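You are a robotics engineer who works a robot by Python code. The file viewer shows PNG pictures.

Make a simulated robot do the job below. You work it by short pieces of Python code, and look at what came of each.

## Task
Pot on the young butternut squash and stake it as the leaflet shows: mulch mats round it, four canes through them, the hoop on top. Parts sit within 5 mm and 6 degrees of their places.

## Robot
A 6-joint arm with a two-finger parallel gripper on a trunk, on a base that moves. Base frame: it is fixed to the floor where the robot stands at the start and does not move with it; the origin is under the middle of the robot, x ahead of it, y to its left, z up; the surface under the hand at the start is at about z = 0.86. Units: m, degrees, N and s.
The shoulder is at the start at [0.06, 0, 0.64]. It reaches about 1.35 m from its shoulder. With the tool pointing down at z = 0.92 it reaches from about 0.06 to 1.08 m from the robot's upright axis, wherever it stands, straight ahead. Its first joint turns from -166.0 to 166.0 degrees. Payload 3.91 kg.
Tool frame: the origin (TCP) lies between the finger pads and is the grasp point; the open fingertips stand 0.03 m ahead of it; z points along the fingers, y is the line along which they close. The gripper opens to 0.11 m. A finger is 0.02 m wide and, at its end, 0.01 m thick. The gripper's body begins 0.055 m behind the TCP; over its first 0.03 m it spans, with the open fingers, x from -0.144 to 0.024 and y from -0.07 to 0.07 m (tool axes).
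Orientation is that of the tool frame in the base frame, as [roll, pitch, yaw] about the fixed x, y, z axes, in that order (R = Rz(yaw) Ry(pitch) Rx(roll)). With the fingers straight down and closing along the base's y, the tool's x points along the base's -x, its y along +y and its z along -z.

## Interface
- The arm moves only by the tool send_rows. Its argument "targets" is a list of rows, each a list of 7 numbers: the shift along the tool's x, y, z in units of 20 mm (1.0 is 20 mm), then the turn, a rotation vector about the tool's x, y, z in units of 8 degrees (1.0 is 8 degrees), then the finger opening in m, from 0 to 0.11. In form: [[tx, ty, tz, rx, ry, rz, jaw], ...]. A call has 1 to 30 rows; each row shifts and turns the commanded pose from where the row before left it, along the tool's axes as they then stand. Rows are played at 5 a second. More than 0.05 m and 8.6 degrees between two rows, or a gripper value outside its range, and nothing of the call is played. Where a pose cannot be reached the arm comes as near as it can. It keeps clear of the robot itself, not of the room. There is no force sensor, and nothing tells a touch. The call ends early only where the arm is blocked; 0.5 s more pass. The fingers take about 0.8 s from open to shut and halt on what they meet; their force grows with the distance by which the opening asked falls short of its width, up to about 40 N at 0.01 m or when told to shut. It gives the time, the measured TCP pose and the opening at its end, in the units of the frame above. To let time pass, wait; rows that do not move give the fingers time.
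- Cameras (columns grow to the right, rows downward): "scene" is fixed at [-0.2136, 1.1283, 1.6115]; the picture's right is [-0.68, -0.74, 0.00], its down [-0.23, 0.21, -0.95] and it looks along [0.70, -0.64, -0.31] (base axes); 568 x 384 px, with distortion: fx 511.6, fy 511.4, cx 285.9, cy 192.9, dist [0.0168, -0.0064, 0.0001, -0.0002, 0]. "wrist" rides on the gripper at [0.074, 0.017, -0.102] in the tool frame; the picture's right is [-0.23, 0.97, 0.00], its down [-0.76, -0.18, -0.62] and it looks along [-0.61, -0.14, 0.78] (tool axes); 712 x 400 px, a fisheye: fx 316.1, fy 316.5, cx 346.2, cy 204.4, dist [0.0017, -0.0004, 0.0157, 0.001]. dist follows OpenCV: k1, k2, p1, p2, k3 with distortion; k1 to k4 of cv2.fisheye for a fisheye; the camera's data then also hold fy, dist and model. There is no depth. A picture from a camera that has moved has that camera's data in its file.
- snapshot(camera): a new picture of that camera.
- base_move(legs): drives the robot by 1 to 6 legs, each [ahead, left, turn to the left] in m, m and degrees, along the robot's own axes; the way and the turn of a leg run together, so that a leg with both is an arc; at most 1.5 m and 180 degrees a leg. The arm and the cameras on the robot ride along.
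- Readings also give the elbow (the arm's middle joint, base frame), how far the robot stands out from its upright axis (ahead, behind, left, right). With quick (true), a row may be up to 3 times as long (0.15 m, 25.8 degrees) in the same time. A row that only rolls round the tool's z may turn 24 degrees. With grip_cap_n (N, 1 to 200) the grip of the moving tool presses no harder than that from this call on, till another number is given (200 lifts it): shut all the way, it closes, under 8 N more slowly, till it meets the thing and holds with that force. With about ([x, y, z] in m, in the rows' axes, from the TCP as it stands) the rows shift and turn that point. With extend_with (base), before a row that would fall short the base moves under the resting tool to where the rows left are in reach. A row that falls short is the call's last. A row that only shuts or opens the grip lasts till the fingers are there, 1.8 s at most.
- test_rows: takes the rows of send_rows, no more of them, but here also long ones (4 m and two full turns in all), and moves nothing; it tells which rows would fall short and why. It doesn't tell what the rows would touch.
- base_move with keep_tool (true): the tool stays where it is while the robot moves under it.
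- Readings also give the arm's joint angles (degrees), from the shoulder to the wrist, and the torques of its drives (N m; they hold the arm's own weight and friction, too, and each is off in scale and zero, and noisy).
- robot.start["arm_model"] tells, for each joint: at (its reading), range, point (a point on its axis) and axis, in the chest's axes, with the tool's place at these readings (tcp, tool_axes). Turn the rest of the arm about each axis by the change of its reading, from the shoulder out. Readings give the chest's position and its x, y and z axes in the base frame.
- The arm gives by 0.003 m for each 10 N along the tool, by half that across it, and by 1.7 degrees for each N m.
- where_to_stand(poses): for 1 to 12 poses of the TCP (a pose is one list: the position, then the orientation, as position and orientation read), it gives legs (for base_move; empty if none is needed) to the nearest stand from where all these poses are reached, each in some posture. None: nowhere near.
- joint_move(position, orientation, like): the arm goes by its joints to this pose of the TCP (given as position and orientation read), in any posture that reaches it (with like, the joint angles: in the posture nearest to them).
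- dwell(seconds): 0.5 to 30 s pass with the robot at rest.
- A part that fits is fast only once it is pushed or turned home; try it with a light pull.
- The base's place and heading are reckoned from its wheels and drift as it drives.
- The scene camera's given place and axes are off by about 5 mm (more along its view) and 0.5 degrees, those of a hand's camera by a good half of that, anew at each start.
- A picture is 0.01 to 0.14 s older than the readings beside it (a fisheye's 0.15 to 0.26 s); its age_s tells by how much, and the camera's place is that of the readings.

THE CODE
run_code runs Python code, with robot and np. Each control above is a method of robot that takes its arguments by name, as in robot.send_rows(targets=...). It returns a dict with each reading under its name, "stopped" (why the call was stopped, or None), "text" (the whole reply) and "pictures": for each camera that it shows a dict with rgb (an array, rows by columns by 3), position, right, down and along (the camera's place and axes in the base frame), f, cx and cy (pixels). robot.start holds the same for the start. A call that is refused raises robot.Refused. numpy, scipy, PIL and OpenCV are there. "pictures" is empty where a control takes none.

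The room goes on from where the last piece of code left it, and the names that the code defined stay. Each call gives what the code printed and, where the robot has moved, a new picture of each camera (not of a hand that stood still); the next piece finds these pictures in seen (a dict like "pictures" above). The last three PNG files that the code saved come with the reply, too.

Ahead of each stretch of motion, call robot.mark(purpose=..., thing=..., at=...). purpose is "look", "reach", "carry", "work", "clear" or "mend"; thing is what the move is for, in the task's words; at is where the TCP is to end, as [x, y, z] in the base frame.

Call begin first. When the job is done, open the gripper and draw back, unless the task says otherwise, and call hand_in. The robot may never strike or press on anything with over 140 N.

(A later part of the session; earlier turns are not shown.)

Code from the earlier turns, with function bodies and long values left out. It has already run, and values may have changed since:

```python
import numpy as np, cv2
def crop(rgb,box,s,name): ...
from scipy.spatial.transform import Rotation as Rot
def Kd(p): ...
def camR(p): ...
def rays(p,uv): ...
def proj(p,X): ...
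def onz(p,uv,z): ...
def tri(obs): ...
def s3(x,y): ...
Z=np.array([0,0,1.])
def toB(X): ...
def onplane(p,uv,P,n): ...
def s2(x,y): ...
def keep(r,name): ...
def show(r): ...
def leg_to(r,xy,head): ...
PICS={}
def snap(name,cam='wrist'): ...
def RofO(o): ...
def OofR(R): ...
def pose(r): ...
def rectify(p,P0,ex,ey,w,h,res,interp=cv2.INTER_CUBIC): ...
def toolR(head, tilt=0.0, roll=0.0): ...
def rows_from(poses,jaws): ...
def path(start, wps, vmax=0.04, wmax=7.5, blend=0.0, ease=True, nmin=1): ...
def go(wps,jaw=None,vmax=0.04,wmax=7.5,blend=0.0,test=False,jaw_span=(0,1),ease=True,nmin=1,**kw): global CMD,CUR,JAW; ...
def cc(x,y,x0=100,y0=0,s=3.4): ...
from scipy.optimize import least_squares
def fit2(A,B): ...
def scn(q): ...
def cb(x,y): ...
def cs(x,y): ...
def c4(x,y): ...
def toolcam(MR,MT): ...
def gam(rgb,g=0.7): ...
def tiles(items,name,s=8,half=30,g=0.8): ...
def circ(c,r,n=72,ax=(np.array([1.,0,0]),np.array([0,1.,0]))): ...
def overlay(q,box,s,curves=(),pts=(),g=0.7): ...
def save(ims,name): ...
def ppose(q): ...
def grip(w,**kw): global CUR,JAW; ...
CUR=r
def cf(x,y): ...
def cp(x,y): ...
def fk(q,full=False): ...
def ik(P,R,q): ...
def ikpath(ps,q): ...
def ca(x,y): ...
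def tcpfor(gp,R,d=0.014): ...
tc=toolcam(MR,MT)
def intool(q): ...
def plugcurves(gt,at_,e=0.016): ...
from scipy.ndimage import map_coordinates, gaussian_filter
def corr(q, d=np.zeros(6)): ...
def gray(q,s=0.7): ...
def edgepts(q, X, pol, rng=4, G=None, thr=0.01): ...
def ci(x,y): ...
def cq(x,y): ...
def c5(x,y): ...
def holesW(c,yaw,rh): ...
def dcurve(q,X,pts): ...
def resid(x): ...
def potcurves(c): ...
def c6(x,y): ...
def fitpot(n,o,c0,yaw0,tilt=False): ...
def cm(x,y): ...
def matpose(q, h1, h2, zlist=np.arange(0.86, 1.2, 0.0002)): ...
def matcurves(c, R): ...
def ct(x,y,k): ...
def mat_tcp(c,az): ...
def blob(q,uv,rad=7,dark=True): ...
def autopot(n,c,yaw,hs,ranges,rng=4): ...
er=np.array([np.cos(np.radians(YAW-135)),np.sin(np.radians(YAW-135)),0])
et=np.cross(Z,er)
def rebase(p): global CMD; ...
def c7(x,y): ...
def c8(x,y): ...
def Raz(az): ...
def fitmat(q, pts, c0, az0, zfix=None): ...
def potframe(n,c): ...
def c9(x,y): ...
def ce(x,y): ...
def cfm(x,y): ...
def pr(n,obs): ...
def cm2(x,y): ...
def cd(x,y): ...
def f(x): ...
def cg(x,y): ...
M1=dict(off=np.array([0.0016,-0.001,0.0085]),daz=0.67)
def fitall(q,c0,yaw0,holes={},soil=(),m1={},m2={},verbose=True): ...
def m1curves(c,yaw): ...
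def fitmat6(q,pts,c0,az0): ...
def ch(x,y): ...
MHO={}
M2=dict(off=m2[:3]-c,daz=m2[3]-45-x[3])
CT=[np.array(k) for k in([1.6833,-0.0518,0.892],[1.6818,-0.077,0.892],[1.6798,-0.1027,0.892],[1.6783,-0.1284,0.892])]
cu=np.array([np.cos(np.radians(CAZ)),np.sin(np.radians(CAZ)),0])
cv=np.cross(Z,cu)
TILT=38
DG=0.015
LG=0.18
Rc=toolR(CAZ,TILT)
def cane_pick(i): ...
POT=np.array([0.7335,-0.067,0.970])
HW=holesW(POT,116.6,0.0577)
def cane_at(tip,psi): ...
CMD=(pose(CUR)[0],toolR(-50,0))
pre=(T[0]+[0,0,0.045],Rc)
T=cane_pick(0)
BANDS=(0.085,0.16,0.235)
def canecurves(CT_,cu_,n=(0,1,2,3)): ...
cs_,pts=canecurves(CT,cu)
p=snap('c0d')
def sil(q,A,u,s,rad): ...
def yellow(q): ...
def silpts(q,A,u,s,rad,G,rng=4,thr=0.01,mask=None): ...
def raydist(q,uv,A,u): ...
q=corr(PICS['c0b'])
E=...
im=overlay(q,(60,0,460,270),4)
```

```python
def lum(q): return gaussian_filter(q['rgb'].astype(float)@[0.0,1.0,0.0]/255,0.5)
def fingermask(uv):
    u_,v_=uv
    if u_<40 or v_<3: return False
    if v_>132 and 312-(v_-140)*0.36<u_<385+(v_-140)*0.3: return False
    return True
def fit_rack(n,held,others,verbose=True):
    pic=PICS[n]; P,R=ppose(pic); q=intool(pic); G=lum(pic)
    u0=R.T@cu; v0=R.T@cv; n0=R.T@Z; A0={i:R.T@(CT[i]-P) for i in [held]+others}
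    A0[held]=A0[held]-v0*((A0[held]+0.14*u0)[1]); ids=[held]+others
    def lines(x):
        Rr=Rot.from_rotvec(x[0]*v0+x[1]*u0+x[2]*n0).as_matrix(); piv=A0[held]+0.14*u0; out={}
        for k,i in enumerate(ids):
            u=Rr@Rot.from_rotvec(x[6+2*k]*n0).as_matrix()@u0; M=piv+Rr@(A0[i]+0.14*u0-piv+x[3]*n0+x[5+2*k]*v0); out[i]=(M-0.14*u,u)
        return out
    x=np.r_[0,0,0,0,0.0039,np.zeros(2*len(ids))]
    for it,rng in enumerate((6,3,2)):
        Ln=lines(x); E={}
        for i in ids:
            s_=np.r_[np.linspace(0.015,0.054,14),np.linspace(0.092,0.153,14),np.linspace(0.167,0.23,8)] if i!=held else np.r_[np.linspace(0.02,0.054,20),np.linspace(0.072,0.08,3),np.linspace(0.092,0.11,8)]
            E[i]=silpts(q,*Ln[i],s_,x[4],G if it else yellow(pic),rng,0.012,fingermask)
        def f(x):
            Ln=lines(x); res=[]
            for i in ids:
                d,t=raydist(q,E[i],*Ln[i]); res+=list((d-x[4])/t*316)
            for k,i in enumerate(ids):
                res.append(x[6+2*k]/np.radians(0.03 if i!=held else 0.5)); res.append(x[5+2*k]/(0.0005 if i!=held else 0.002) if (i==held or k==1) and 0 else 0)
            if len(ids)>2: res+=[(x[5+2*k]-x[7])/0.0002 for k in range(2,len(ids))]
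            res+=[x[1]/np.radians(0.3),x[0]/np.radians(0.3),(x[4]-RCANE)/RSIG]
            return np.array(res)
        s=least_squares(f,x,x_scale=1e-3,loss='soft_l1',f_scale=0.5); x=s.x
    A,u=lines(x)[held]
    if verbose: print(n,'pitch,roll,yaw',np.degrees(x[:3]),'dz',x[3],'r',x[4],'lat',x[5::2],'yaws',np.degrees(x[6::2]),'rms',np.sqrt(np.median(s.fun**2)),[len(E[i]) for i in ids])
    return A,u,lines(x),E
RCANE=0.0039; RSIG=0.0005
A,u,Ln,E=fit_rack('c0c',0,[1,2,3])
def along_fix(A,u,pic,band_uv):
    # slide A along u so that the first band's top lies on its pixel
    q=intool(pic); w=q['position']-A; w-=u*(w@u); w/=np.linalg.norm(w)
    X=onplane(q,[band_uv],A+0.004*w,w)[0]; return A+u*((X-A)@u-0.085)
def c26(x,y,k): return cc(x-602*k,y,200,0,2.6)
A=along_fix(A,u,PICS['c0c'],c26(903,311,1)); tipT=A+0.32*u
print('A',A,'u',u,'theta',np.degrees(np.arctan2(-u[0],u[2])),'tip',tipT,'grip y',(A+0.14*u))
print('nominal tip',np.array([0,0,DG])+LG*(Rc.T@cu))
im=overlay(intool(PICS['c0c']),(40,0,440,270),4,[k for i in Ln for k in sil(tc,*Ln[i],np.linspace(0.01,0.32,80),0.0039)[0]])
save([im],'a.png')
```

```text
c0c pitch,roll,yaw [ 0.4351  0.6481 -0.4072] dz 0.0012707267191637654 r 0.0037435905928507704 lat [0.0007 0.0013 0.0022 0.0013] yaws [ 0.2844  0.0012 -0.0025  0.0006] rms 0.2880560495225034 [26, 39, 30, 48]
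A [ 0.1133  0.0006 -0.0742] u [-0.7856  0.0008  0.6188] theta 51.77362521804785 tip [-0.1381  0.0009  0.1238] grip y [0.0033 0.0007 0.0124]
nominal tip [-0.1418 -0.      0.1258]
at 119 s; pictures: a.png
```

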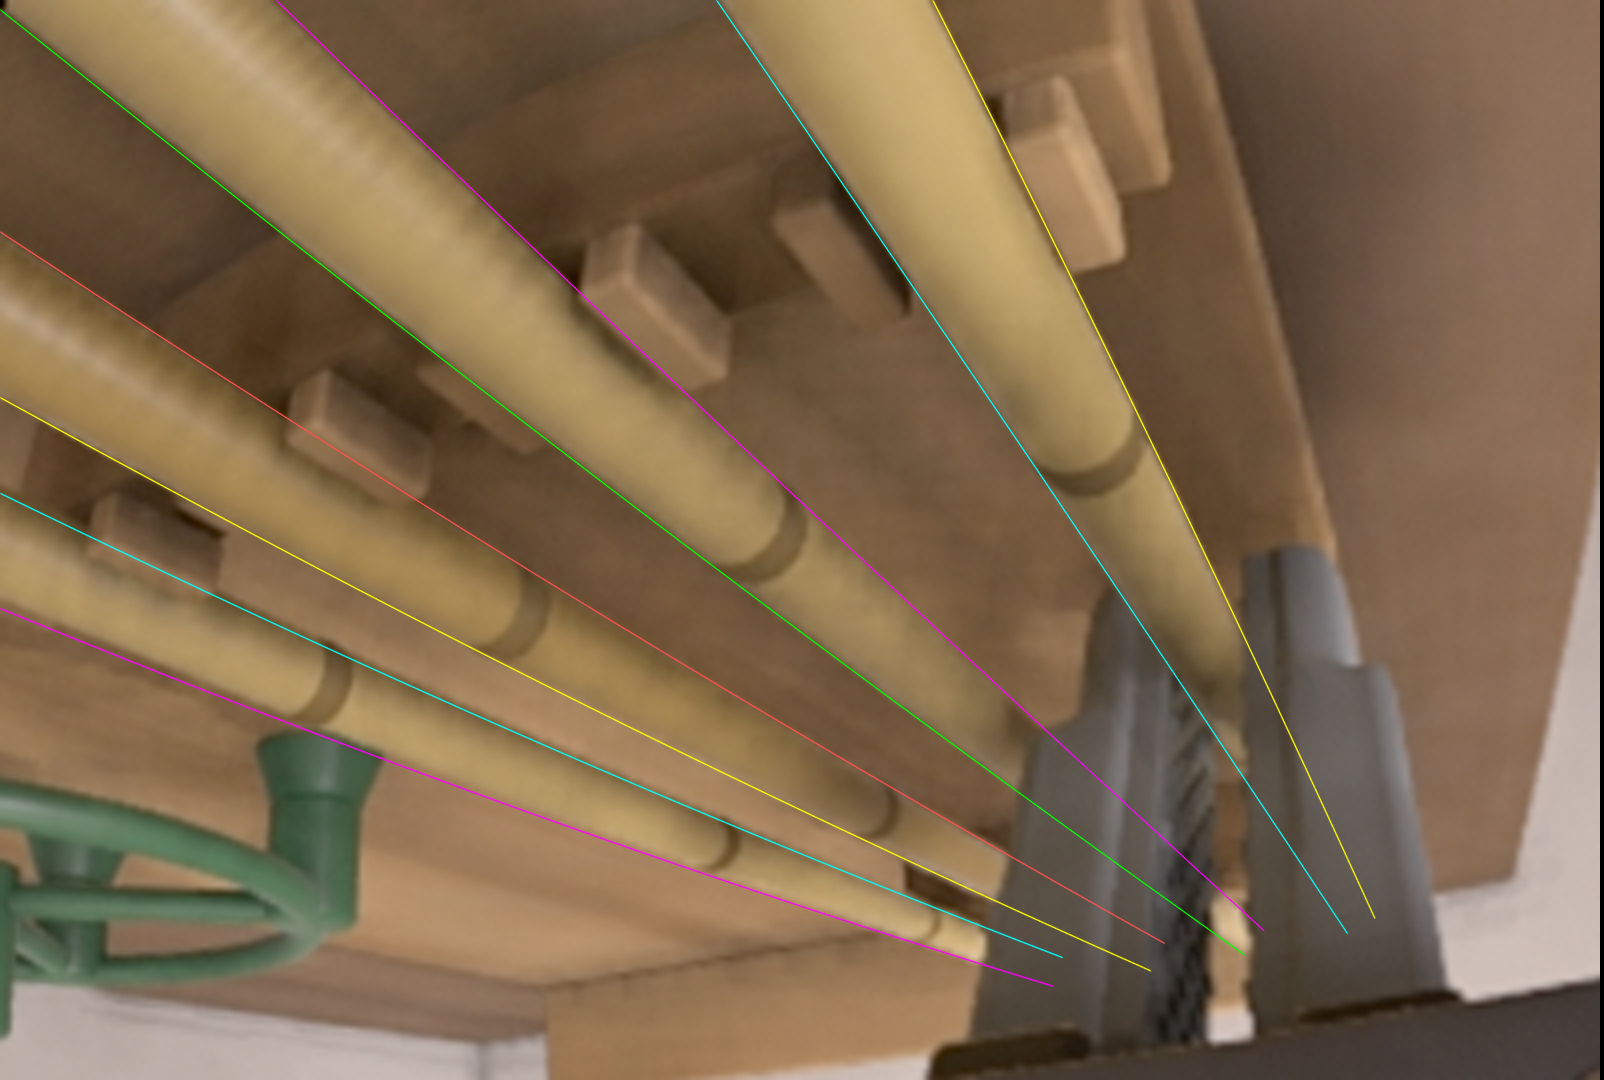

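```python
q=corr(PICS['pot3']); c3=np.array([0.7342,-0.0669,0.9732])
w=onz(q,[ch(355,825),ch(350,880),ch(440,820),ch(460,1010),ch(672,1000),ch(640,1045),ch(630,965)],c3[2]+0.082)-c3; print(np.c_[w@er,w@et]*1000)
def cane_pose(tip,psi):
    # tool pose that stands the held cane upright with its tip here
    R=toolR(psi,TILT-90); d=R@CU_T; ax_=np.cross(d,-Z); R=Rot.from_rotvec(ax_).as_matrix()@R
    return np.array(tip)-R@TIP_T,R
CU_T=u.copy(); TIP_T=tipT.copy(); PSI=5
CMD=(pose(CUR)[0],CMD[1])
w1=(np.array([1.55,-0.045,1.125]),toolR(-2,0)); w2=cane_pose([0.98,-0.06,1.085],PSI); w3=cane_pose([*HW[3][:2],1.09],PSI)
ps=path(CMD,[w1,w2,w3],blend=2,vmax=0.049); J=ikpath(ps,CUR['joint angles']); print(len(ps)-1,np.round(J.min(0)),np.round(J.max(0)),np.abs(np.diff(J,axis=0)).max(0))
print(np.array([P+R@TIP_T for P,R in ps])[::3])
robot.mark(purpose="carry",thing="cane",at=cane_pose([*HW[3][:2],0.99],PSI)[0].tolist())
r=go([w1,w2,w3],blend=2,vmax=0.049)
p=snap('c0e'); q=corr(p); P,R=ppose(p); print('tip',P+R@TIP_T,'dir',R@CU_T)
def scenecurves(c,yaw):
    cs_=[circ(c+[0,0,0.016],0.0848)]; H=holesW(c,yaw,0.0577)
    for Mx,az in((M1,yaw-135),(M2,yaw+45)): cs_+=matcurves(c+Mx['off'],Raz(az+Mx['daz']))
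    return cs_
save([overlay(q,(200,100,500,280),5,scenecurves(POT,116.6),pts=[P+R@TIP_T],g=0.6)],'a.png')
```

```text
[[-23.2463 -18.273 ]
 [-20.0712 -24.3601]
 [-16.2104 -11.1274]
 [ -1.289  -29.2896]
 [ 15.8136 -10.9872]
 [ 16.6793 -18.2271]
 [  9.754  -10.7502]]
26 [ -40.  -14.    0.   61.  -42.   52. -140.    0.] [ 45.  13.   0. 112.  37. 101. -60.   0.] [4.4312 3.8973 0.     4.7734 5.9797 7.2516 5.682  0.    ]
[[ 1.9986 -0.069   0.9354]
 [ 1.9    -0.0624  0.9548]
 [ 1.7539 -0.0533  0.9846]
 [ 1.589  -0.0495  1.0051]
 [ 1.4123 -0.0511  1.0184]
 [ 1.2311 -0.054   1.0401]
 [ 1.049  -0.0586  1.0698]
 [ 0.888  -0.0702  1.0865]
 [ 0.7425 -0.0862  1.089 ]]
None pos [0.6922, -0.0963, 1.2772] ori [-179.7, -51.7, -175.0] w 0.0066 base [1.37, 0.4447, -93.1]
 j [44.8, 13.1, 0.0, 60.2, -31.2, 64.7, -140.4] tq [-3.37, -35.58, 2.17, -17.67, -0.71, -0.59, -0.27]
 n 26 err mm [-1.5259 -3.7805  2.1355] deg [-0.1329 -0.0854  0.2357]
tip [ 0.6797 -0.0971  1.092 ] dir [ 0.0032 -0.0022 -1.    ]
at 126 s; pictures: scene, wrist, a.png
```

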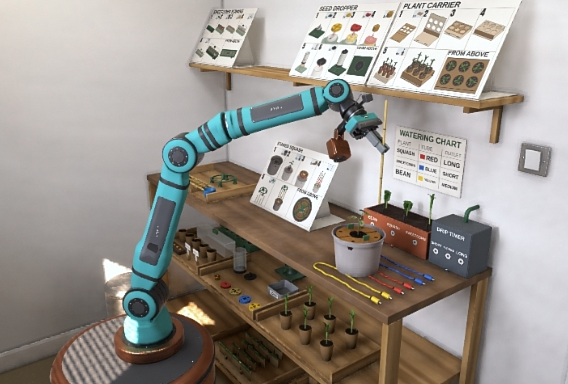

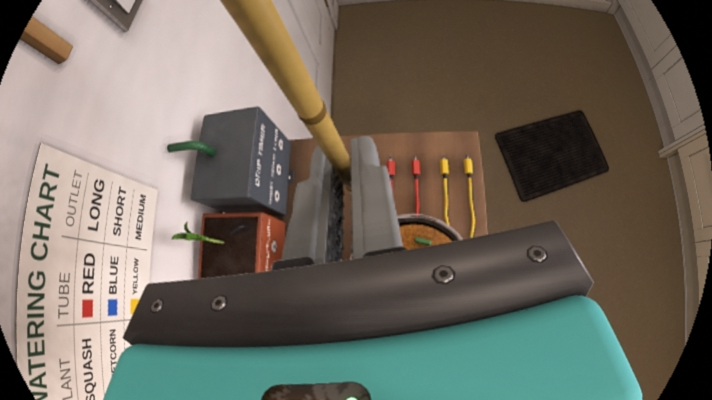

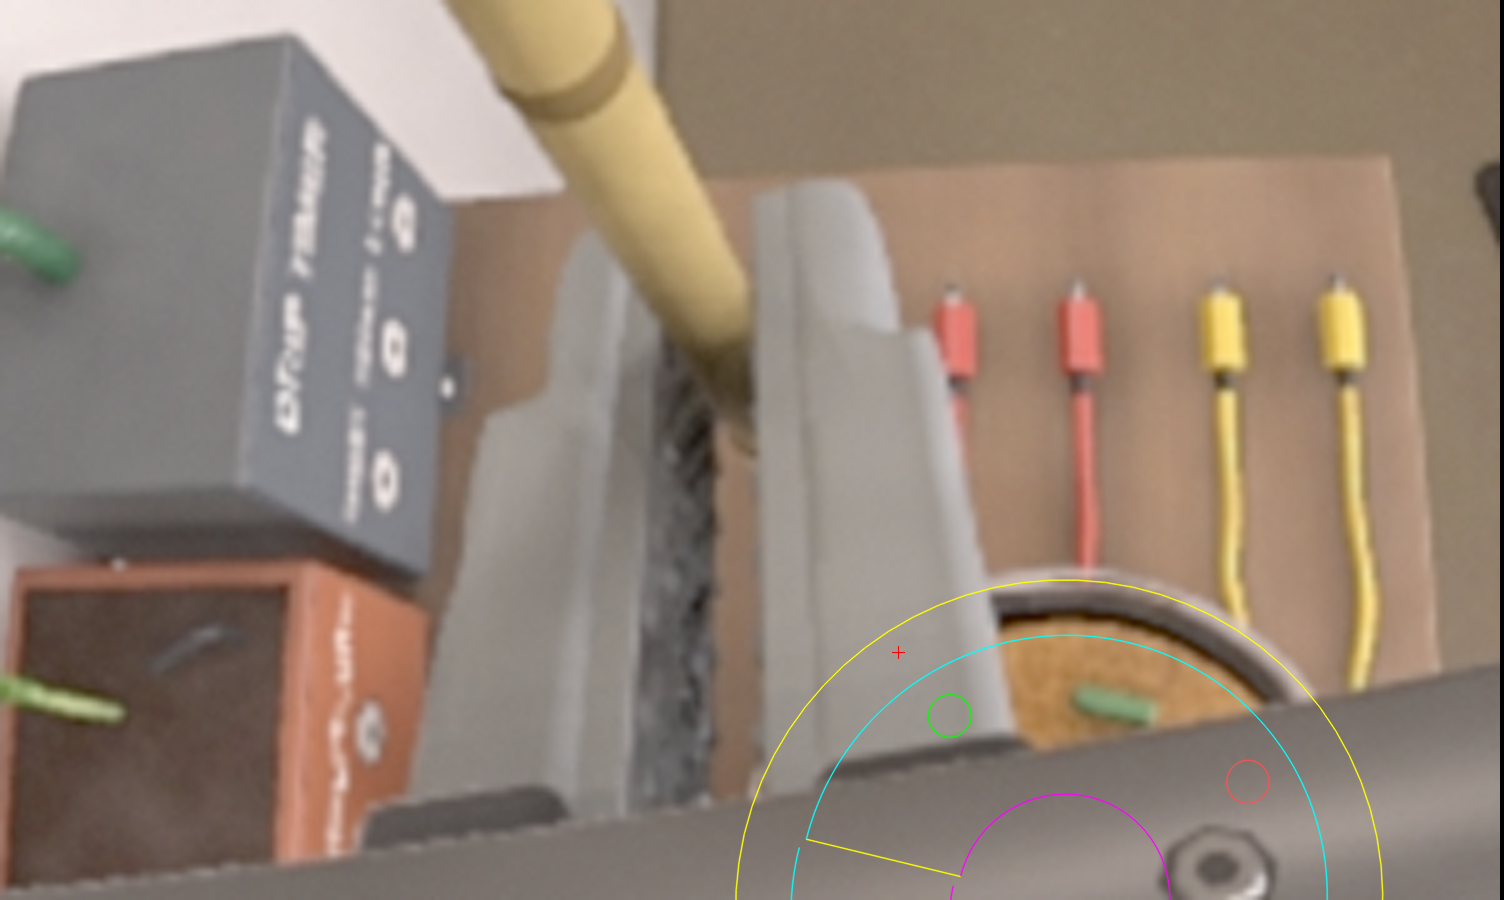

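```python
def visible(uv):
    u_,v_=uv
    if v_<3 or u_<30 or u_>680: return False
    rail=np.interp(u_,[147,250,346,450,556],[278,272,262,243,221])
    if v_>rail-3: return False
    if v_>128 and 308-(v_-140)*0.25<u_<384+(v_-140)*0.2: return False
    return True
def green(q):
    a=q['rgb'].astype(float); return (a[...,1]-a[...,0])/(a.sum(2)/3+10)
def tabpos(c,yaw,k):
    Mx,az=((M1,yaw-135),(M2,yaw+45))[k]; return c+Mx['off']+Raz(az+Mx['daz'])@[0.0487,0,0.011]
def fit_view(pic,c0,yaw=116.6,holes=(),tabs=(),zsig=0.0015,excl=(),verbose=True,rng0=5):
    q=corr(pic); G=gray(pic,0.6); c=np.array(c0,float)
    for rng in(rng0,2.5,2):
        E=[]
        for Mx,az in((M1,yaw-135),(M2,yaw+45)):
            X=matcurves(c+Mx['off'],Raz(az+Mx['daz']))[0][3:-3]; uv=proj(q,X); e=edgepts(q,X,0,rng,G,0.02)
            # mat is brighter than the gap outside it
            cen=proj(q,[c])[0]; t=np.gradient(uv,axis=0); t/=np.linalg.norm(t,axis=1)[:,None]; n=np.c_[t[:,1],-t[:,0]]; n*=np.sign(((uv-cen)*n).sum(1))[:,None]; pts=[]
            s_=np.arange(-rng,rng+.01,0.25)
            for i in range(len(uv)):
                if not(visible(uv[i]+n[i]*4) and visible(uv[i]-n[i]*4)) or any(np.hypot(*(uv[i]-k[:2]))<k[2] for k in excl): continue
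                v=np.mean([map_coordinates(G,(uv[i]+s_[:,None]*n[i]+k*t[i])[:,::-1].T,order=1) for k in(-1,0,1)],0); g=-np.gradient(gaussian_filter(v,2),0.25); k=np.argmax(g)
                if g[k]<0.03 or k in(0,len(s_)-1): continue
                pts.append(uv[i]+(s_[k]+0.125*(g[k-1]-g[k+1])/(g[k-1]-2*g[k]+g[k+1]))*n[i])
            E.append(pts)
        H=holesW(c,yaw,0.0577); HU={i:blob(pic,proj(q,[H[i]+MHO[i]])[0],int(np.ceil(0.0057*316/np.linalg.norm(H[i]-q['position'])+1.5))) for i in holes}
        TU={}
        for k in tabs:
            uv=proj(q,[tabpos(c,yaw,k)])[0]; x0,y0=np.round(uv).astype(int); yy,xx=np.mgrid[y0-17:y0+18,x0-17:x0+18]; w=np.clip((green(pic)[yy,xx]+0.05)/0.25,0,1)*(pic['rgb'][yy,xx].sum(2)>120); TU[k]=np.array([(w*xx).sum(),(w*yy).sum()])/w.sum()
        def f(x):
            res=[]
            for (Mx,az),pts in zip(((M1,yaw-135),(M2,yaw+45)),E):
                if len(pts): res+=list(dcurve(q,circ(x+Mx['off'],RMAT,300),pts)*0.5)
            H=holesW(x,yaw,0.0577)
            for i,uv in HU.items(): res+=list((proj(q,[H[i]+MHO[i]])[0]-uv)*2)
            for k,uv in TU.items(): res+=list((proj(q,[tabpos(x,yaw,k)])[0]-uv))
            return np.r_[res,(x[2]-c0[2])/zsig*0.4]
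        s=least_squares(f,c,x_scale=1e-3,loss='soft_l1',f_scale=0.4); c=s.x
    if verbose: print('pot',c,'n',[len(e) for e in E],'rms',np.round(np.sqrt(np.mean(s.fun**2)),2),'last',np.round(s.fun[-1-2*len(HU)-2*len(TU):],1))
    return c
RMAT=0.0703
print('ref',c3); fit_view(PICS['pot3'],c3,116.8,holes=(0,1,3)); fit_view(PICS['pot3'],c3,116.8,tabs=(1,))
c=fit_view(PICS['c0e'],POT+[-0.004,0,0],tabs=(1,))
rebase(PICS['c0e'])
T=cane_pose(holesW(c,116.7,0.0577)[3]+[0,0,0.021],PSI)
r=go([T],vmax=0.025)
p=snap('c0f'); q=corr(p); P,R=ppose(p); print('tip',P+R@TIP_T,'dir',R@CU_T)
c=fit_view(p,c,tabs=(1,)); print('tip-hole mm',(P+R@TIP_T-holesW(c,116.7,0.0577)[3])*1000)
def avg_scene(n=4): 
    s_=snap('sc','scene'); s_=dict(s_); s_['rgb']=np.mean([s_['rgb'].astype(float)]+[robot.snapshot(camera='scene')['pictures']['scene']['rgb'].astype(float) for _ in range(n-1)],0).astype(np.uint8); return s_
sc0=avg_scene()
save([overlay(q,(280,130,500,280),4.5,scenecurves(c,116.7),pts=[P+R@TIP_T],g=0.6),overlay(sc0,(345,200,395,256),12,g=0.7)],'a.png')
```

```text
ref [ 0.7342 -0.0669  0.9732]
pot [ 0.7342 -0.0667  0.9737] n [43, 77] rms 0.15 last [-0.2  0.2  0.4  0.3 -0.2 -0.   0.1]
pot [ 0.7342 -0.0667  0.9738] n [43, 77] rms 0.16 last [-0.7  0.7  0.2]
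pot [ 0.7302 -0.0654  0.9701] n [0, 28] rms 0.2 last [-0.6 -0.7  0. ]
None pos [0.6942, -0.089, 1.1759] ori [-179.6, -51.6, -175.4] w 0.0066 base [1.37, 0.4447, -93.1]
 j [45.0, 9.5, 0.0, 76.0, -35.4, 54.6, -132.4] tq [-4.05, -33.47, 1.98, -19.2, -0.66, -0.58, -0.24]
 n 6 err mm [ 3.7421  2.0375 -0.308 ] deg [-0.1869 -0.1898 -0.086 ]
tip [ 0.6826 -0.0895  0.9914] dir [ 0.002  -0.0009 -1.    ]
pot [ 0.73   -0.0654  0.9702] n [0, 32] rms 0.58 last [-1.4 -3.   0. ]
tip-hole mm [ 4.1495  1.7989 21.2162]
at 127 s; pictures: scene, wrist, a.png
```

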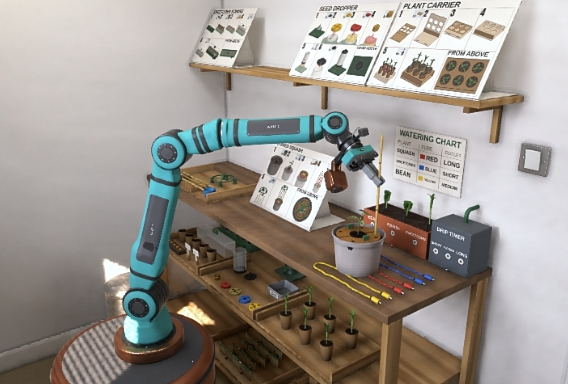

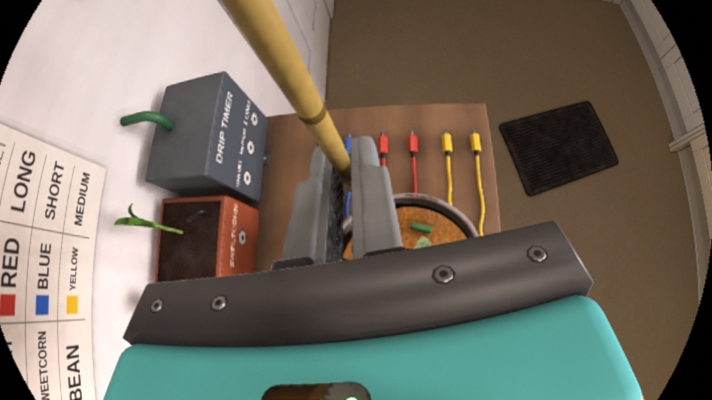

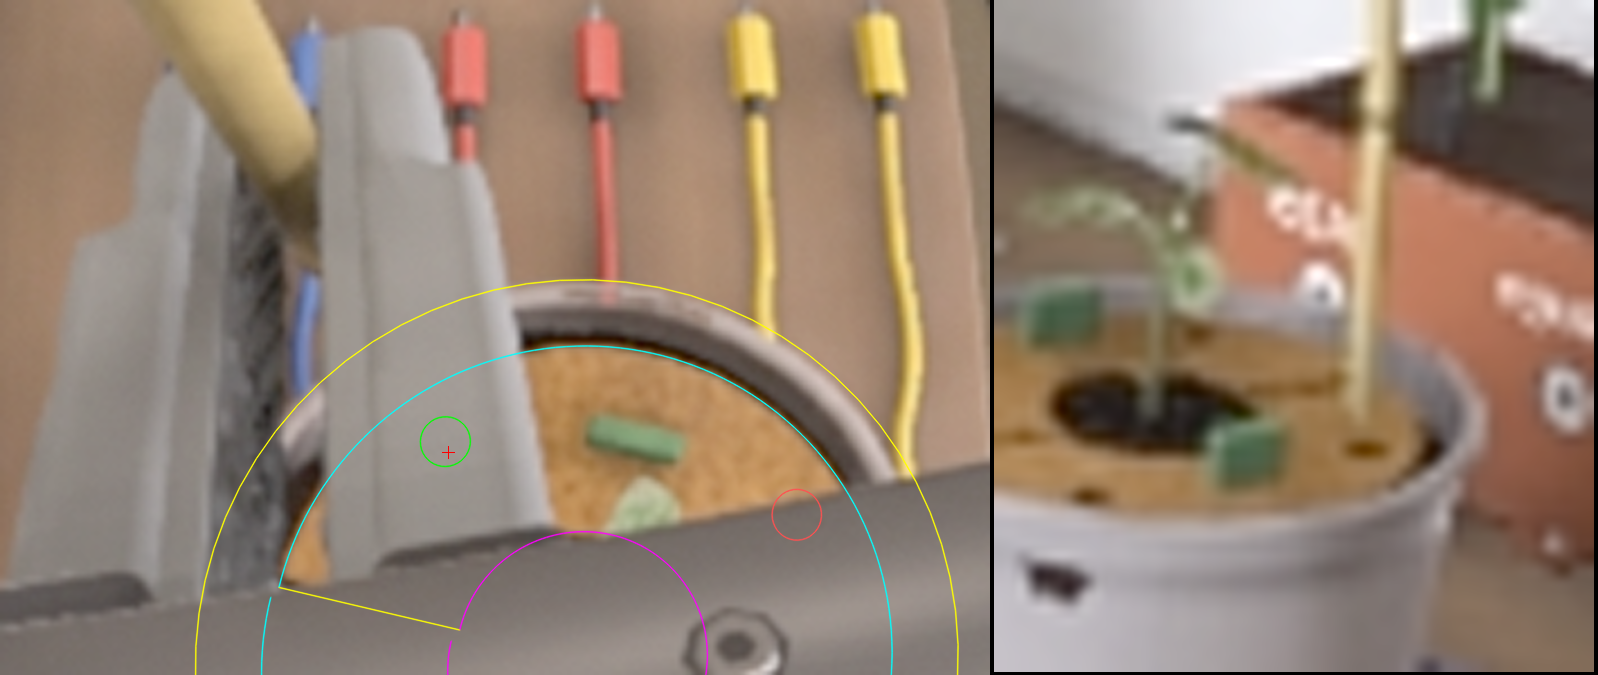

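```python
def subblob(pic,uv,rx=2.6,ry=1.6):
    G=cv2.resize(pic['rgb'].astype(np.float32).mean(2),None,fx=4,fy=4,interpolation=cv2.INTER_CUBIC); uv=np.array(uv,float)
    for _ in range(5):
        yy,xx=np.mgrid[int((uv[1]-4)*4):int((uv[1]+5)*4),int((uv[0]-5)*4):int((uv[0]+6)*4)]; g=G[yy,xx]; X=(xx+.5)/4-.5; Y=(yy+.5)/4-.5; d=np.hypot((X-uv[0])/rx,(Y-uv[1])/ry)
        bg=np.median(g[(d>1)&(d<1.3)]); lo=g[d<1].min(); w=np.clip(bg-g-0.3*(bg-lo),0,None)*(d<1); uv=np.array([(w*X).sum(),(w*Y).sum()])/w.sum()
    return uv
def csn(x,y): return cc(x-994,y,345,200,12)
SH={3:subblob(sc0,csn(1364,449)),0:subblob(sc0,csn(1088,496)),2:subblob(sc0,csn(1196,334)),1:subblob(sc0,csn(1020,436))}; print(SH)
S1=scn(sc0); H0_=holesW(np.zeros(3),116.7,0.0577)
def scene_cam(c):
    q=dict(S1); q['position']=S1['position']-c; return q
def f(x):
    c=np.array([0.7325,-0.0665,0.97])+x[0]*S1['right']+x[1]*S1['down']; return np.ravel([proj(scene_cam(c),[H0_[i]+MHO[i]])[0]-SH[i] for i in SH])
s=least_squares(f,[0,0],x_scale=1e-3); print(s.x,np.round(s.fun,2))
SC=scene_cam(np.array([0.7325,-0.0665,0.97])+s.x[0]*S1['right']+s.x[1]*S1['down'])   # scene camera in the pot's frame
def scene_cane(pic,xy,z0,z1,plot=None):
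    # sideways offset (mm, to the picture's right) of a cane from the vertical through xy, pot frame
    a=pic['rgb'].astype(float); F=a[...,1]-0.55*a[...,2]-0.15*a[...,0]; zs=np.arange(z0,z1,0.0033); uv=proj(SC,np.c_[np.tile(xy[:2],(len(zs),1)),zs]); s_=np.arange(-4.5,4.51,0.125); out=[]
    for z,k in zip(zs,uv):
        row=int(round(k[1])); v=map_coordinates(F,[np.full(len(s_),row),k[0]+s_],order=3); pk=np.argmax(gaussian_filter(v,5)[12:-12])+12
        l=v[max(pk-24,0):max(pk-17,1)].mean(); r_=v[min(pk+17,len(v)-1):pk+24].mean(); top=v[pk-4:pk+5].max()
        try:
            i=pk-np.argmax(v[pk::-1]<(top+l)/2); j=pk+np.argmax(v[pk:]<(top+r_)/2)
            xl=np.interp((top+l)/2,v[i:i+2],s_[i:i+2]); xr=np.interp((top+r_)/2,v[j-1:j+1][::-1],s_[j-1:j+1][::-1])
            D=(np.r_[xy[:2],z]-SC['position'])@SC['along']; out.append([z,(xl+xr)/2*D/511.6*1000,xr-xl,top-max(l,r_)])
        except Exception: pass
    out=np.array(out); ok=(np.abs(out[:,2]-2.5)<0.6)&(out[:,3]>15); o=out[ok]
    s=least_squares(lambda x:x[0]+x[1]*o[:,0]-o[:,1],[0,0],loss='soft_l1',f_scale=0.3); print('scene: offset at soil %.2f mm, lean %.2f deg, n %d, rms %.2f'%(s.x[0],np.degrees(s.x[1]/1000),len(o),np.std(s.fun)))
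    return s.x,out
x,out=scene_cane(sc0,H0_[3],0.03,0.17); print(np.round(out[::2],3)); print('right',SC['right'])
c=fit_view(PICS['c0f'],c); P,R=ppose(PICS['c0f']); d=P+R@TIP_T-holesW(c,116.7,0.0577)[3]; print(d*1000,d@SC['right']*1000,np.degrees((R@-CU_T)@SC['right']))
```

```text
{3: array([375.466 , 236.9423]), 0: array([352.536 , 240.8618]), 2: array([360.9258, 227.2996]), 1: array([346.774 , 235.9192])}
[0.0105 0.0084] [ 1.21  1.11  1.83  1.14  2.07  1.29 -5.2  -3.59]
scene: offset at soil -8.33 mm, lean 0.93 deg, n 20, rms 0.40
[[ 0.03  -7.703  2.178 24.976]
 [ 0.037 -7.758  2.088 23.307]
 [ 0.043 -7.341  1.928 34.349]
 [ 0.05  -7.463  1.883 34.634]
 [ 0.056 -6.469  1.311  6.599]
 [ 0.063 -7.482  1.912 38.124]
 [ 0.07  -8.302  2.467 31.849]
 [ 0.076 -7.466  1.912 13.228]
 [ 0.083 -7.439  1.936 37.046]
 [ 0.089 -7.136  1.973 41.845]
 [ 0.096 -6.519  2.27  47.283]
 [ 0.103 -6.876  2.207 46.375]
 [ 0.109 -6.6    2.426 65.421]
 [ 0.116 -6.311  2.463 63.922]
 [ 0.122 -7.996  2.602  8.586]
 [ 0.129 -8.835  2.263  7.556]
 [ 0.136 -8.625  1.957  6.894]
 [ 0.142 -8.297  1.538  7.342]
 [ 0.149 -7.399  1.47   6.008]
 [ 0.155 -8.376  1.851  7.303]
 [ 0.162 -8.572  2.398  7.632]
 [ 0.169 -8.832  2.509  6.132]]
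right [-0.6464 -0.763   0.    ]
pot [ 0.7296 -0.066   0.9702] n [0, 33] rms 0.05 last [0.]
[ 4.5321  2.4474 21.1934] -4.797004922414187 0.03280812725186045
at 127 s; pictures: none, as the robot has not moved
```

```python
SH.pop(1)
s=least_squares(f,[0,0],x_scale=1e-3); SC=scene_cam(np.array([0.7325,-0.0665,0.97])+s.x[0]*S1['right']+s.x[1]*S1['down'])
SH[1]=subblob(sc0,proj(SC,[H0_[1]+MHO[1]])[0]); print(SH[1])
s=least_squares(f,[0,0],x_scale=1e-3); print(s.x,np.round(s.fun,2))
SC=scene_cam(np.array([0.7325,-0.0665,0.97])+s.x[0]*S1['right']+s.x[1]*S1['down'])
def scene_cane(pic,xy,z0,z1):
    a=pic['rgb'].astype(float); F=a[...,1]-0.55*a[...,2]-0.15*a[...,0]; zs=np.arange(z0,z1,0.0033); uv=proj(SC,np.c_[np.tile(xy[:2],(len(zs),1)),zs]); s_=np.arange(-4.5,4.51,0.125); out=[]
    for z,k in zip(zs,uv):
        row=int(round(k[1])); v=map_coordinates(F,[np.full(len(s_),row),k[0]+s_],order=3); pk=np.argmax(gaussian_filter(v,5)[12:-12])+12
        l=v[max(pk-24,0):max(pk-17,1)].mean(); r_=v[min(pk+17,len(v)-1):pk+24].mean(); top=v[pk-4:pk+5].max()
        try:
            i=pk-np.argmax(v[pk::-1]<(top+l)/2); j=pk+np.argmax(v[pk:]<(top+r_)/2)
            xl=np.interp((top+l)/2,v[i:i+2],s_[i:i+2]); xr=np.interp((top+r_)/2,v[j-1:j+1][::-1],s_[j-1:j+1][::-1])
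            D=(np.r_[xy[:2],z]-SC['position'])@SC['along']; out.append([z,(xl+xr)/2*D/511.6*1000,xr-xl,top-max(l,r_)])
        except Exception: pass
    out=np.array(out); ok=(np.abs(out[:,2]-2.3)<0.6)&(out[:,3]>18); o=out[ok]
    s=least_squares(lambda x:x[0]+x[1]*(o[:,0]-0.02)-o[:,1],[0,0],loss='soft_l1',f_scale=0.3); print('scene: offset at 2 cm %.2f mm, lean %.2f deg, n %d, rms %.2f'%(s.x[0],np.degrees(s.x[1]/1000),len(o),np.std(s.fun)))
    return s.x,out
x,out=scene_cane(sc0,H0_[3],0.03,0.33); print(np.round(out[::4],3))
scq=dict(SC); scq['rgb']=sc0['rgb']
save([overlay(scq,(325,205,395,256),14,[np.array([H0_[3],H0_[3]+[0,0,0.3]])]+scenecurves(np.zeros(3),116.7),g=0.7),overlay(scq,(360,125,400,245),7,[np.array([H0_[3],H0_[3]+[0,0,0.34]])],g=0.7)],'a.png')
```

```text
[340.0238 231.0262]
[0.0052 0.0046] [-0.47 -0.12  0.11 -0.11  0.46  0.12 -0.08  0.11]
scene: offset at 2 cm -1.94 mm, lean 0.35 deg, n 31, rms 0.81
[[ 0.03  -2.016  2.087 22.675]
 [ 0.043 -2.049  1.925 36.405]
 [ 0.056 -1.071  1.435 10.224]
 [ 0.07  -3.889  3.15  19.533]
 [ 0.083 -1.908  1.969 39.975]
 [ 0.096 -0.994  2.208 57.073]
 [ 0.109 -1.069  2.528 66.269]
 [ 0.122 -3.715  2.519 12.135]
 [ 0.136 -4.078  2.441 11.245]
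 [ 0.149 -3.108  2.142 10.512]
 [ 0.162 -3.542  2.698 10.194]
 [ 0.175 -6.59   1.356  9.888]
 [ 0.188  3.475  2.287  6.955]
 [ 0.202 -7.505  2.443  5.964]
 [ 0.215  7.997  1.269  6.488]
 [ 0.228  8.331  0.237 -0.088]
 [ 0.241 -5.012  3.05  13.173]
 [ 0.254 -5.101  1.393  9.021]
 [ 0.268 -3.63   3.216 15.124]
 [ 0.281 -3.503  2.921  9.301]
 [ 0.294 -0.373  1.876 13.534]
 [ 0.307 -0.329  1.915 19.889]
 [ 0.32  -0.175  1.905 22.444]]
at 127 s; pictures: a.png
```

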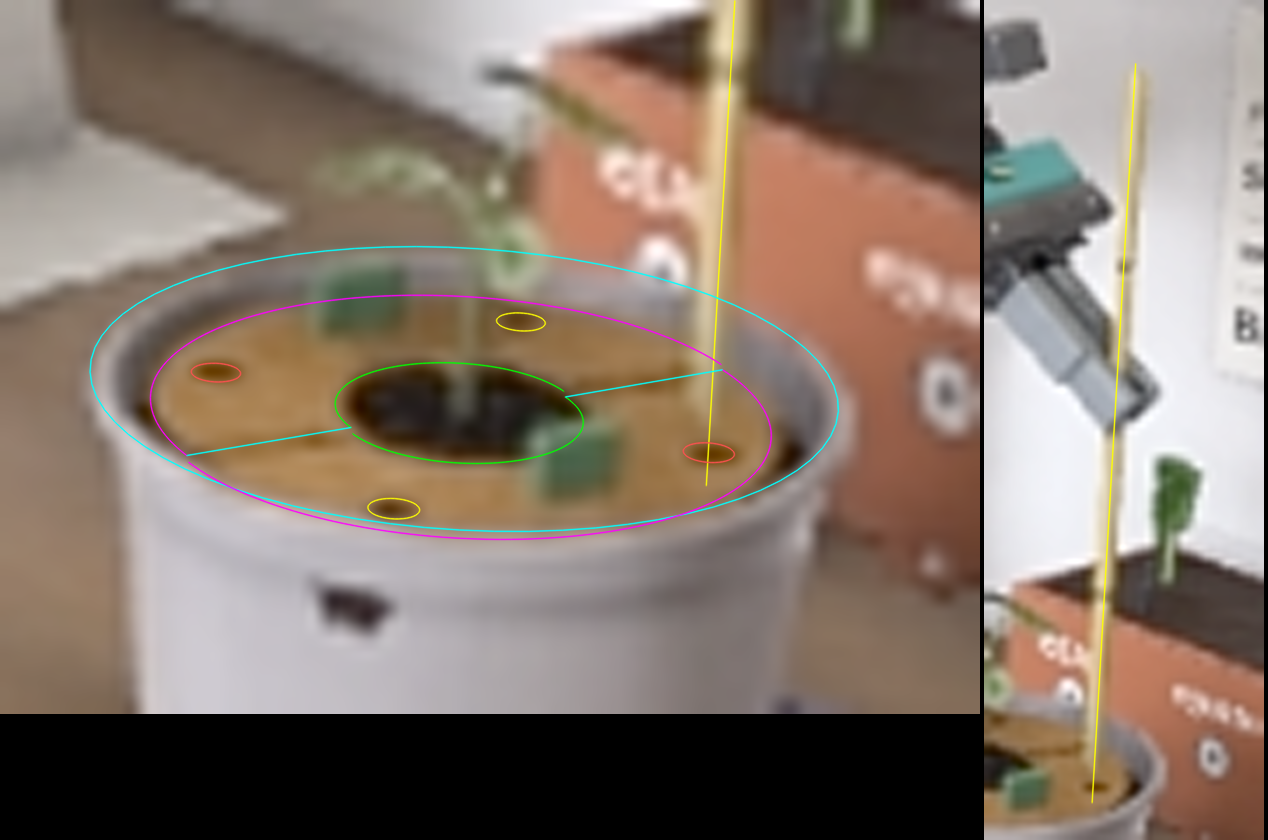

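```python
HIST=[]
def check(name,h,c0,holes=(),tabs=(),excl=(),box=(280,130,500,280),pic=True):
    p=snap(name); q=corr(p); P,R=ppose(p); c=fit_view(p,c0,holes=holes,tabs=tabs,excl=excl)
    d=P+R@TIP_T-holesW(c,116.7,0.0577)[h]; dd=R@-CU_T
    print('wrist: tip-hole mm',np.round(d*1000,1),'along scene right %.1f'%(d@SC['right']*1000),'lean deg',np.round(np.degrees(dd[:2]),2))
    s_=avg_scene(3)
    try: scene_cane(s_,H0_[h],max(d[2],0.01)+0.012,0.125)
    except Exception as e: print('scene fit failed',e)
    scq=dict(SC); scq['rgb']=s_['rgb']; PICS[name+'_s']=scq
    if pic: save([overlay(q,box,4,scenecurves(c,116.7),pts=[P+R@TIP_T],g=0.6),overlay(scq,(328,200,392,256),12,[np.array([H0_[h],H0_[h]+[0,0,0.3]])],g=0.7)],'a.png')
    return c,d
def nudge(dx,dy,dz,vmax=0.006,first=True):
    P,R=CMD; wps=[(P+np.array([dx,dy,dz])/1000,R)]
    if first and np.hypot(dx,dy)>0.5 and dz<-6: wps=[(P+np.array([dx,dy,-2])/1000,R)]+wps
    j0=np.array(CUR['joint angles']); p0=pose(CUR)[0]; r=go(wps,vmax=vmax,blend=0.3); print(' moved',np.round((pose(r)[0]-p0)*1000,1),'dj',np.round(np.array(r['joint angles'])-j0,1)); return r
nudge(-3.6,-1.6,-9)
c,d=check('c0g',3,c)
```

```text
None pos [0.6897, -0.0923, 1.1679] ori [-179.7, -51.6, -175.4] w 0.0066 base [1.37, 0.4447, -93.1]
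 j [45.1, 9.8, 0.0, 76.5, -35.7, 53.9, -131.9] tq [-2.91, -34.05, 2.63, -18.98, -0.8, -0.71, -0.26]
 n 4 err mm [2.8421 0.3375 0.692 ] deg [-0.1251 -0.1846 -0.1644]
 moved [-4.5 -3.3 -8. ] dj [ 0.1  0.3  0.   0.5 -0.3 -0.7  0.5]
pot [ 0.7279 -0.0656  0.9703] n [0, 31] rms 0.05 last [0.]
wrist: tip-hole mm [ 0.5  0.  12.3] along scene right -0.3 lean deg [-0.02  0.05]
scene: offset at 2 cm 2.07 mm, lean 0.72 deg, n 28, rms 0.34
at 129 s; pictures: scene, wrist, a.png
```

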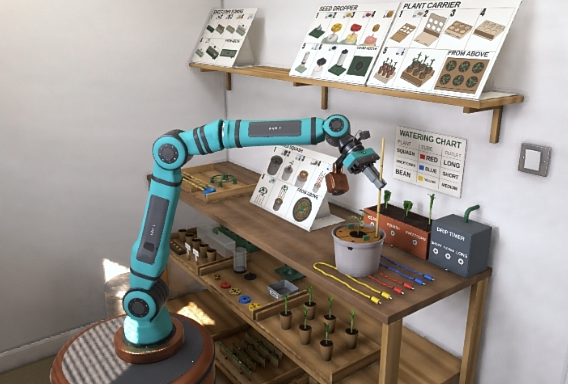

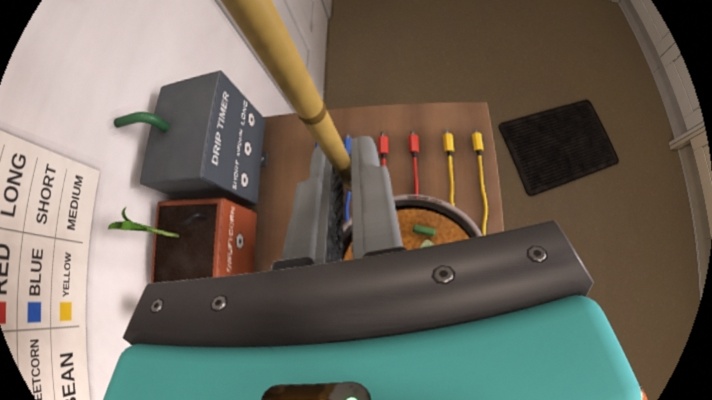

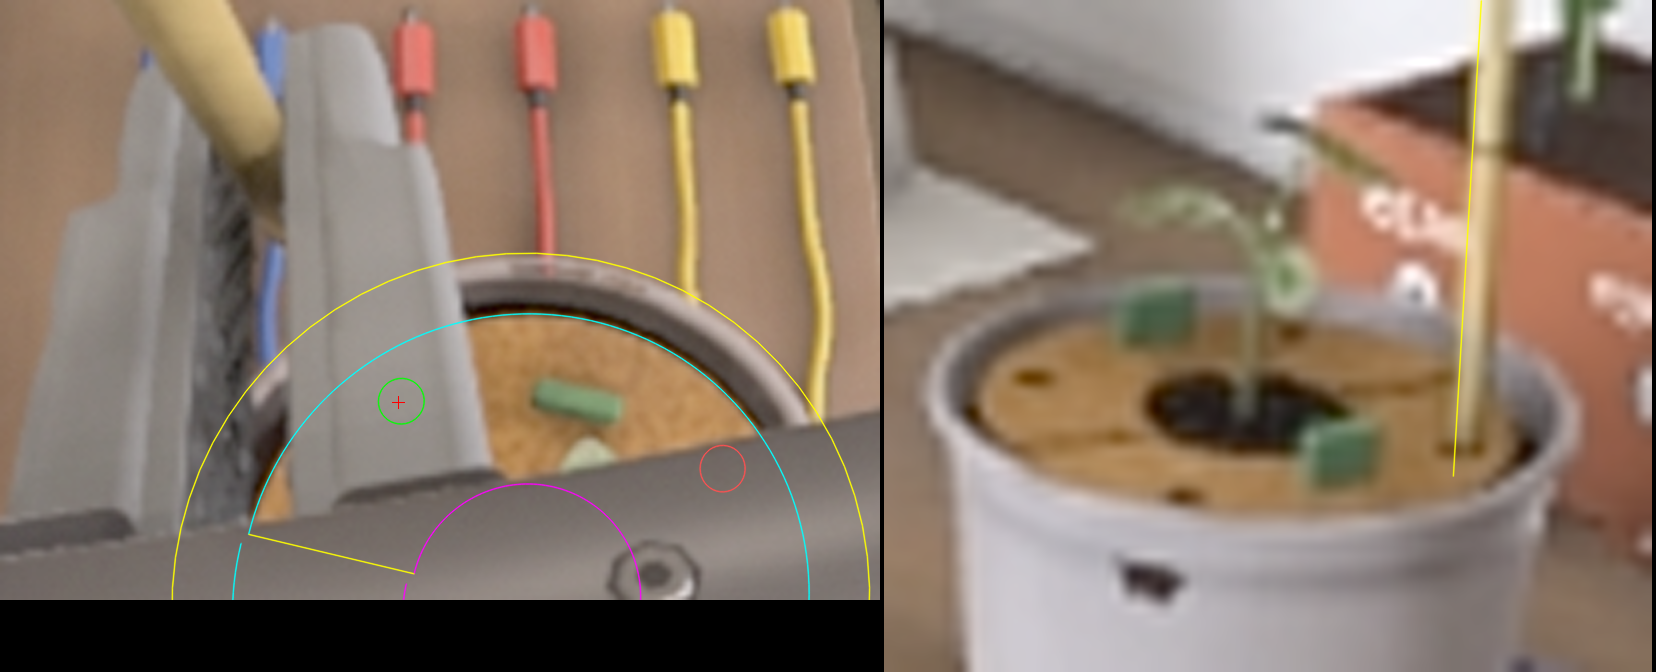

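```python
robot.mark(purpose="work",thing="cane",at=(pose(CUR)[0]+[0,0,-0.077]).tolist())
nudge(0.2,0.2,-17,first=False)
c,d=check('c0h',3,c)
```

```text
None pos [0.6904, -0.0896, 1.1509] ori [-179.6, -51.6, -175.8] w 0.0066 base [1.37, 0.4447, -93.1]
 j [45.2, 9.6, 0.0, 78.5, -36.1, 52.5, -130.7] tq [-3.02, -33.73, 2.17, -18.79, -0.93, -0.55, -0.34]
 n 5 err mm [3.3421 2.8375 0.692 ] deg [-0.1875 -0.1891 -0.486 ]
 moved [  0.7   2.7 -17. ] dj [ 0.1 -0.2  0.   2.  -0.4 -1.4  1.2]
pot [ 0.7296 -0.0668  0.9703] n [0, 32] rms 0.05 last [0.]
wrist: tip-hole mm [ 1.4  1.3 -4.9] along scene right -1.9 lean deg [-0.29  0.29]
scene: offset at 2 cm 1.58 mm, lean 0.90 deg, n 28, rms 0.47
at 130 s; pictures: scene, wrist, a.png
```

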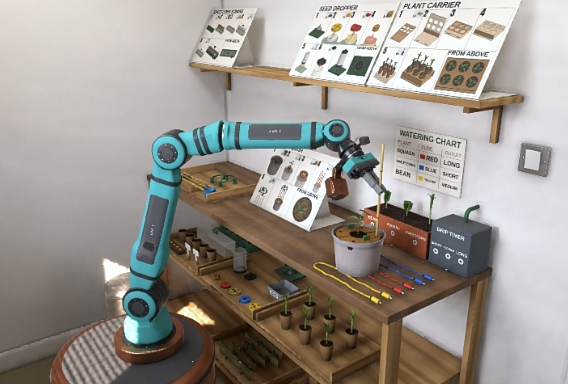

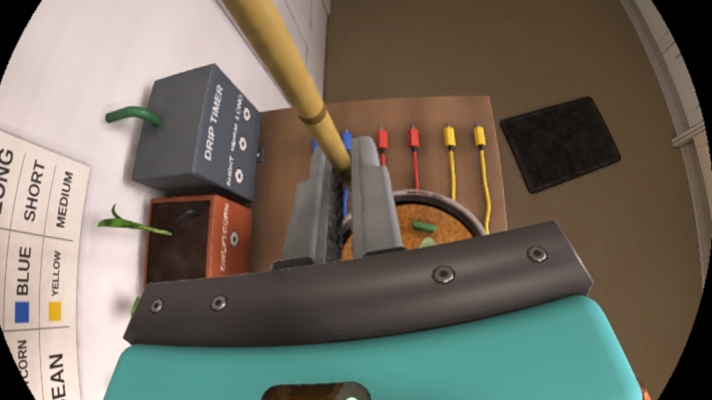

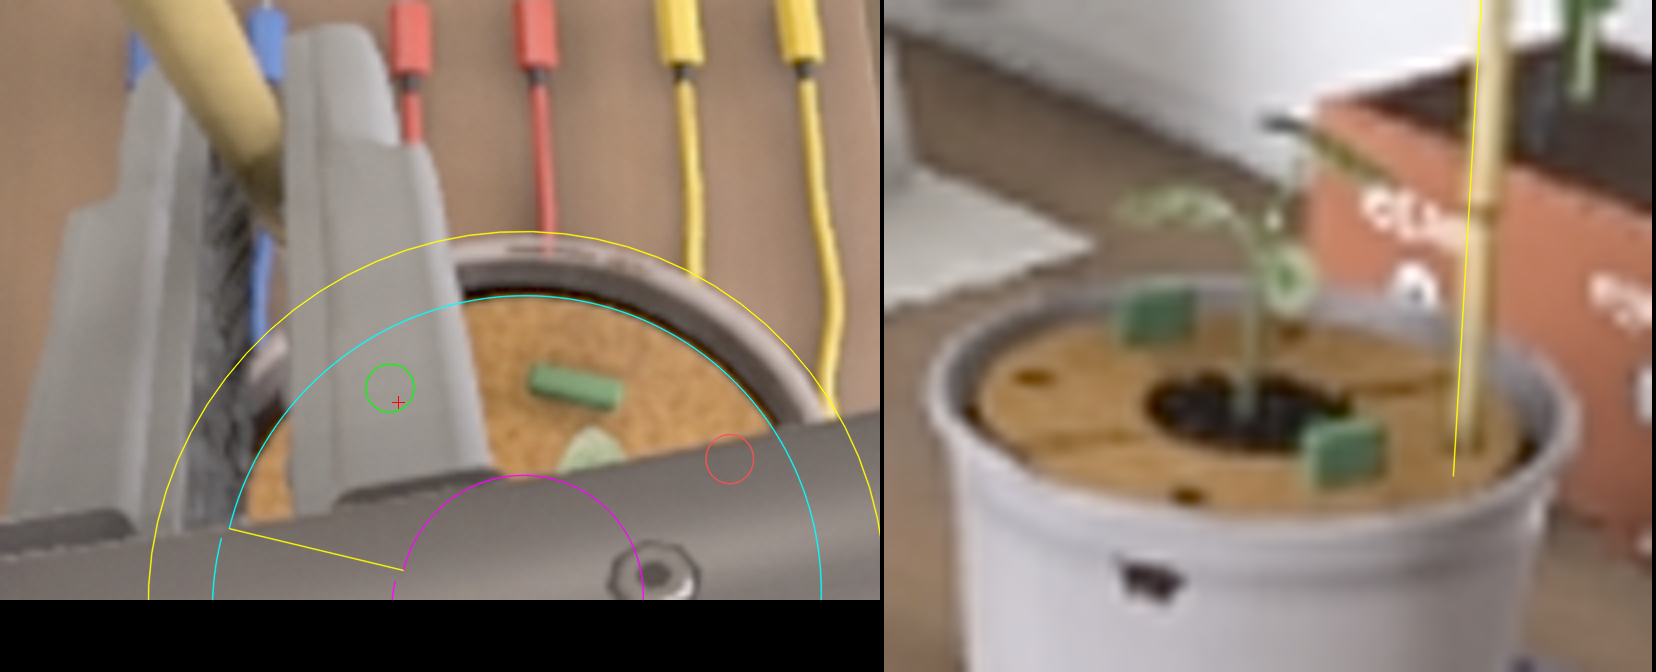

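```python
nudge(0,0,-40,vmax=0.009,first=False)
c,d=check('c0i',3,c)
```

```text
None pos [0.6901, -0.092, 1.1115] ori [-180.0, -51.6, -175.3] w 0.0066 base [1.37, 0.4447, -93.1]
 j [45.0, 9.4, 0.0, 82.9, -38.6, 49.3, -127.4] tq [-3.23, -33.65, 2.21, -19.53, -0.7, -0.6, -0.31]
 n 6 err mm [3.0421 0.4375 1.292 ] deg [ 0.0604 -0.1691 -0.2998]
 moved [ -0.3  -2.4 -39.4] dj [-0.2 -0.2  0.   4.4 -2.5 -3.2  3.3]
pot [ 0.7291 -0.0662  0.9704] n [0, 33] rms 0.04 last [0.]
wrist: tip-hole mm [  0.6   1.3 -44.2] along scene right -1.4 lean deg [-0.08 -0.05]
scene: offset at 2 cm 2.18 mm, lean 1.20 deg, n 25, rms 0.27
at 131 s; pictures: scene, wrist, a.png
```

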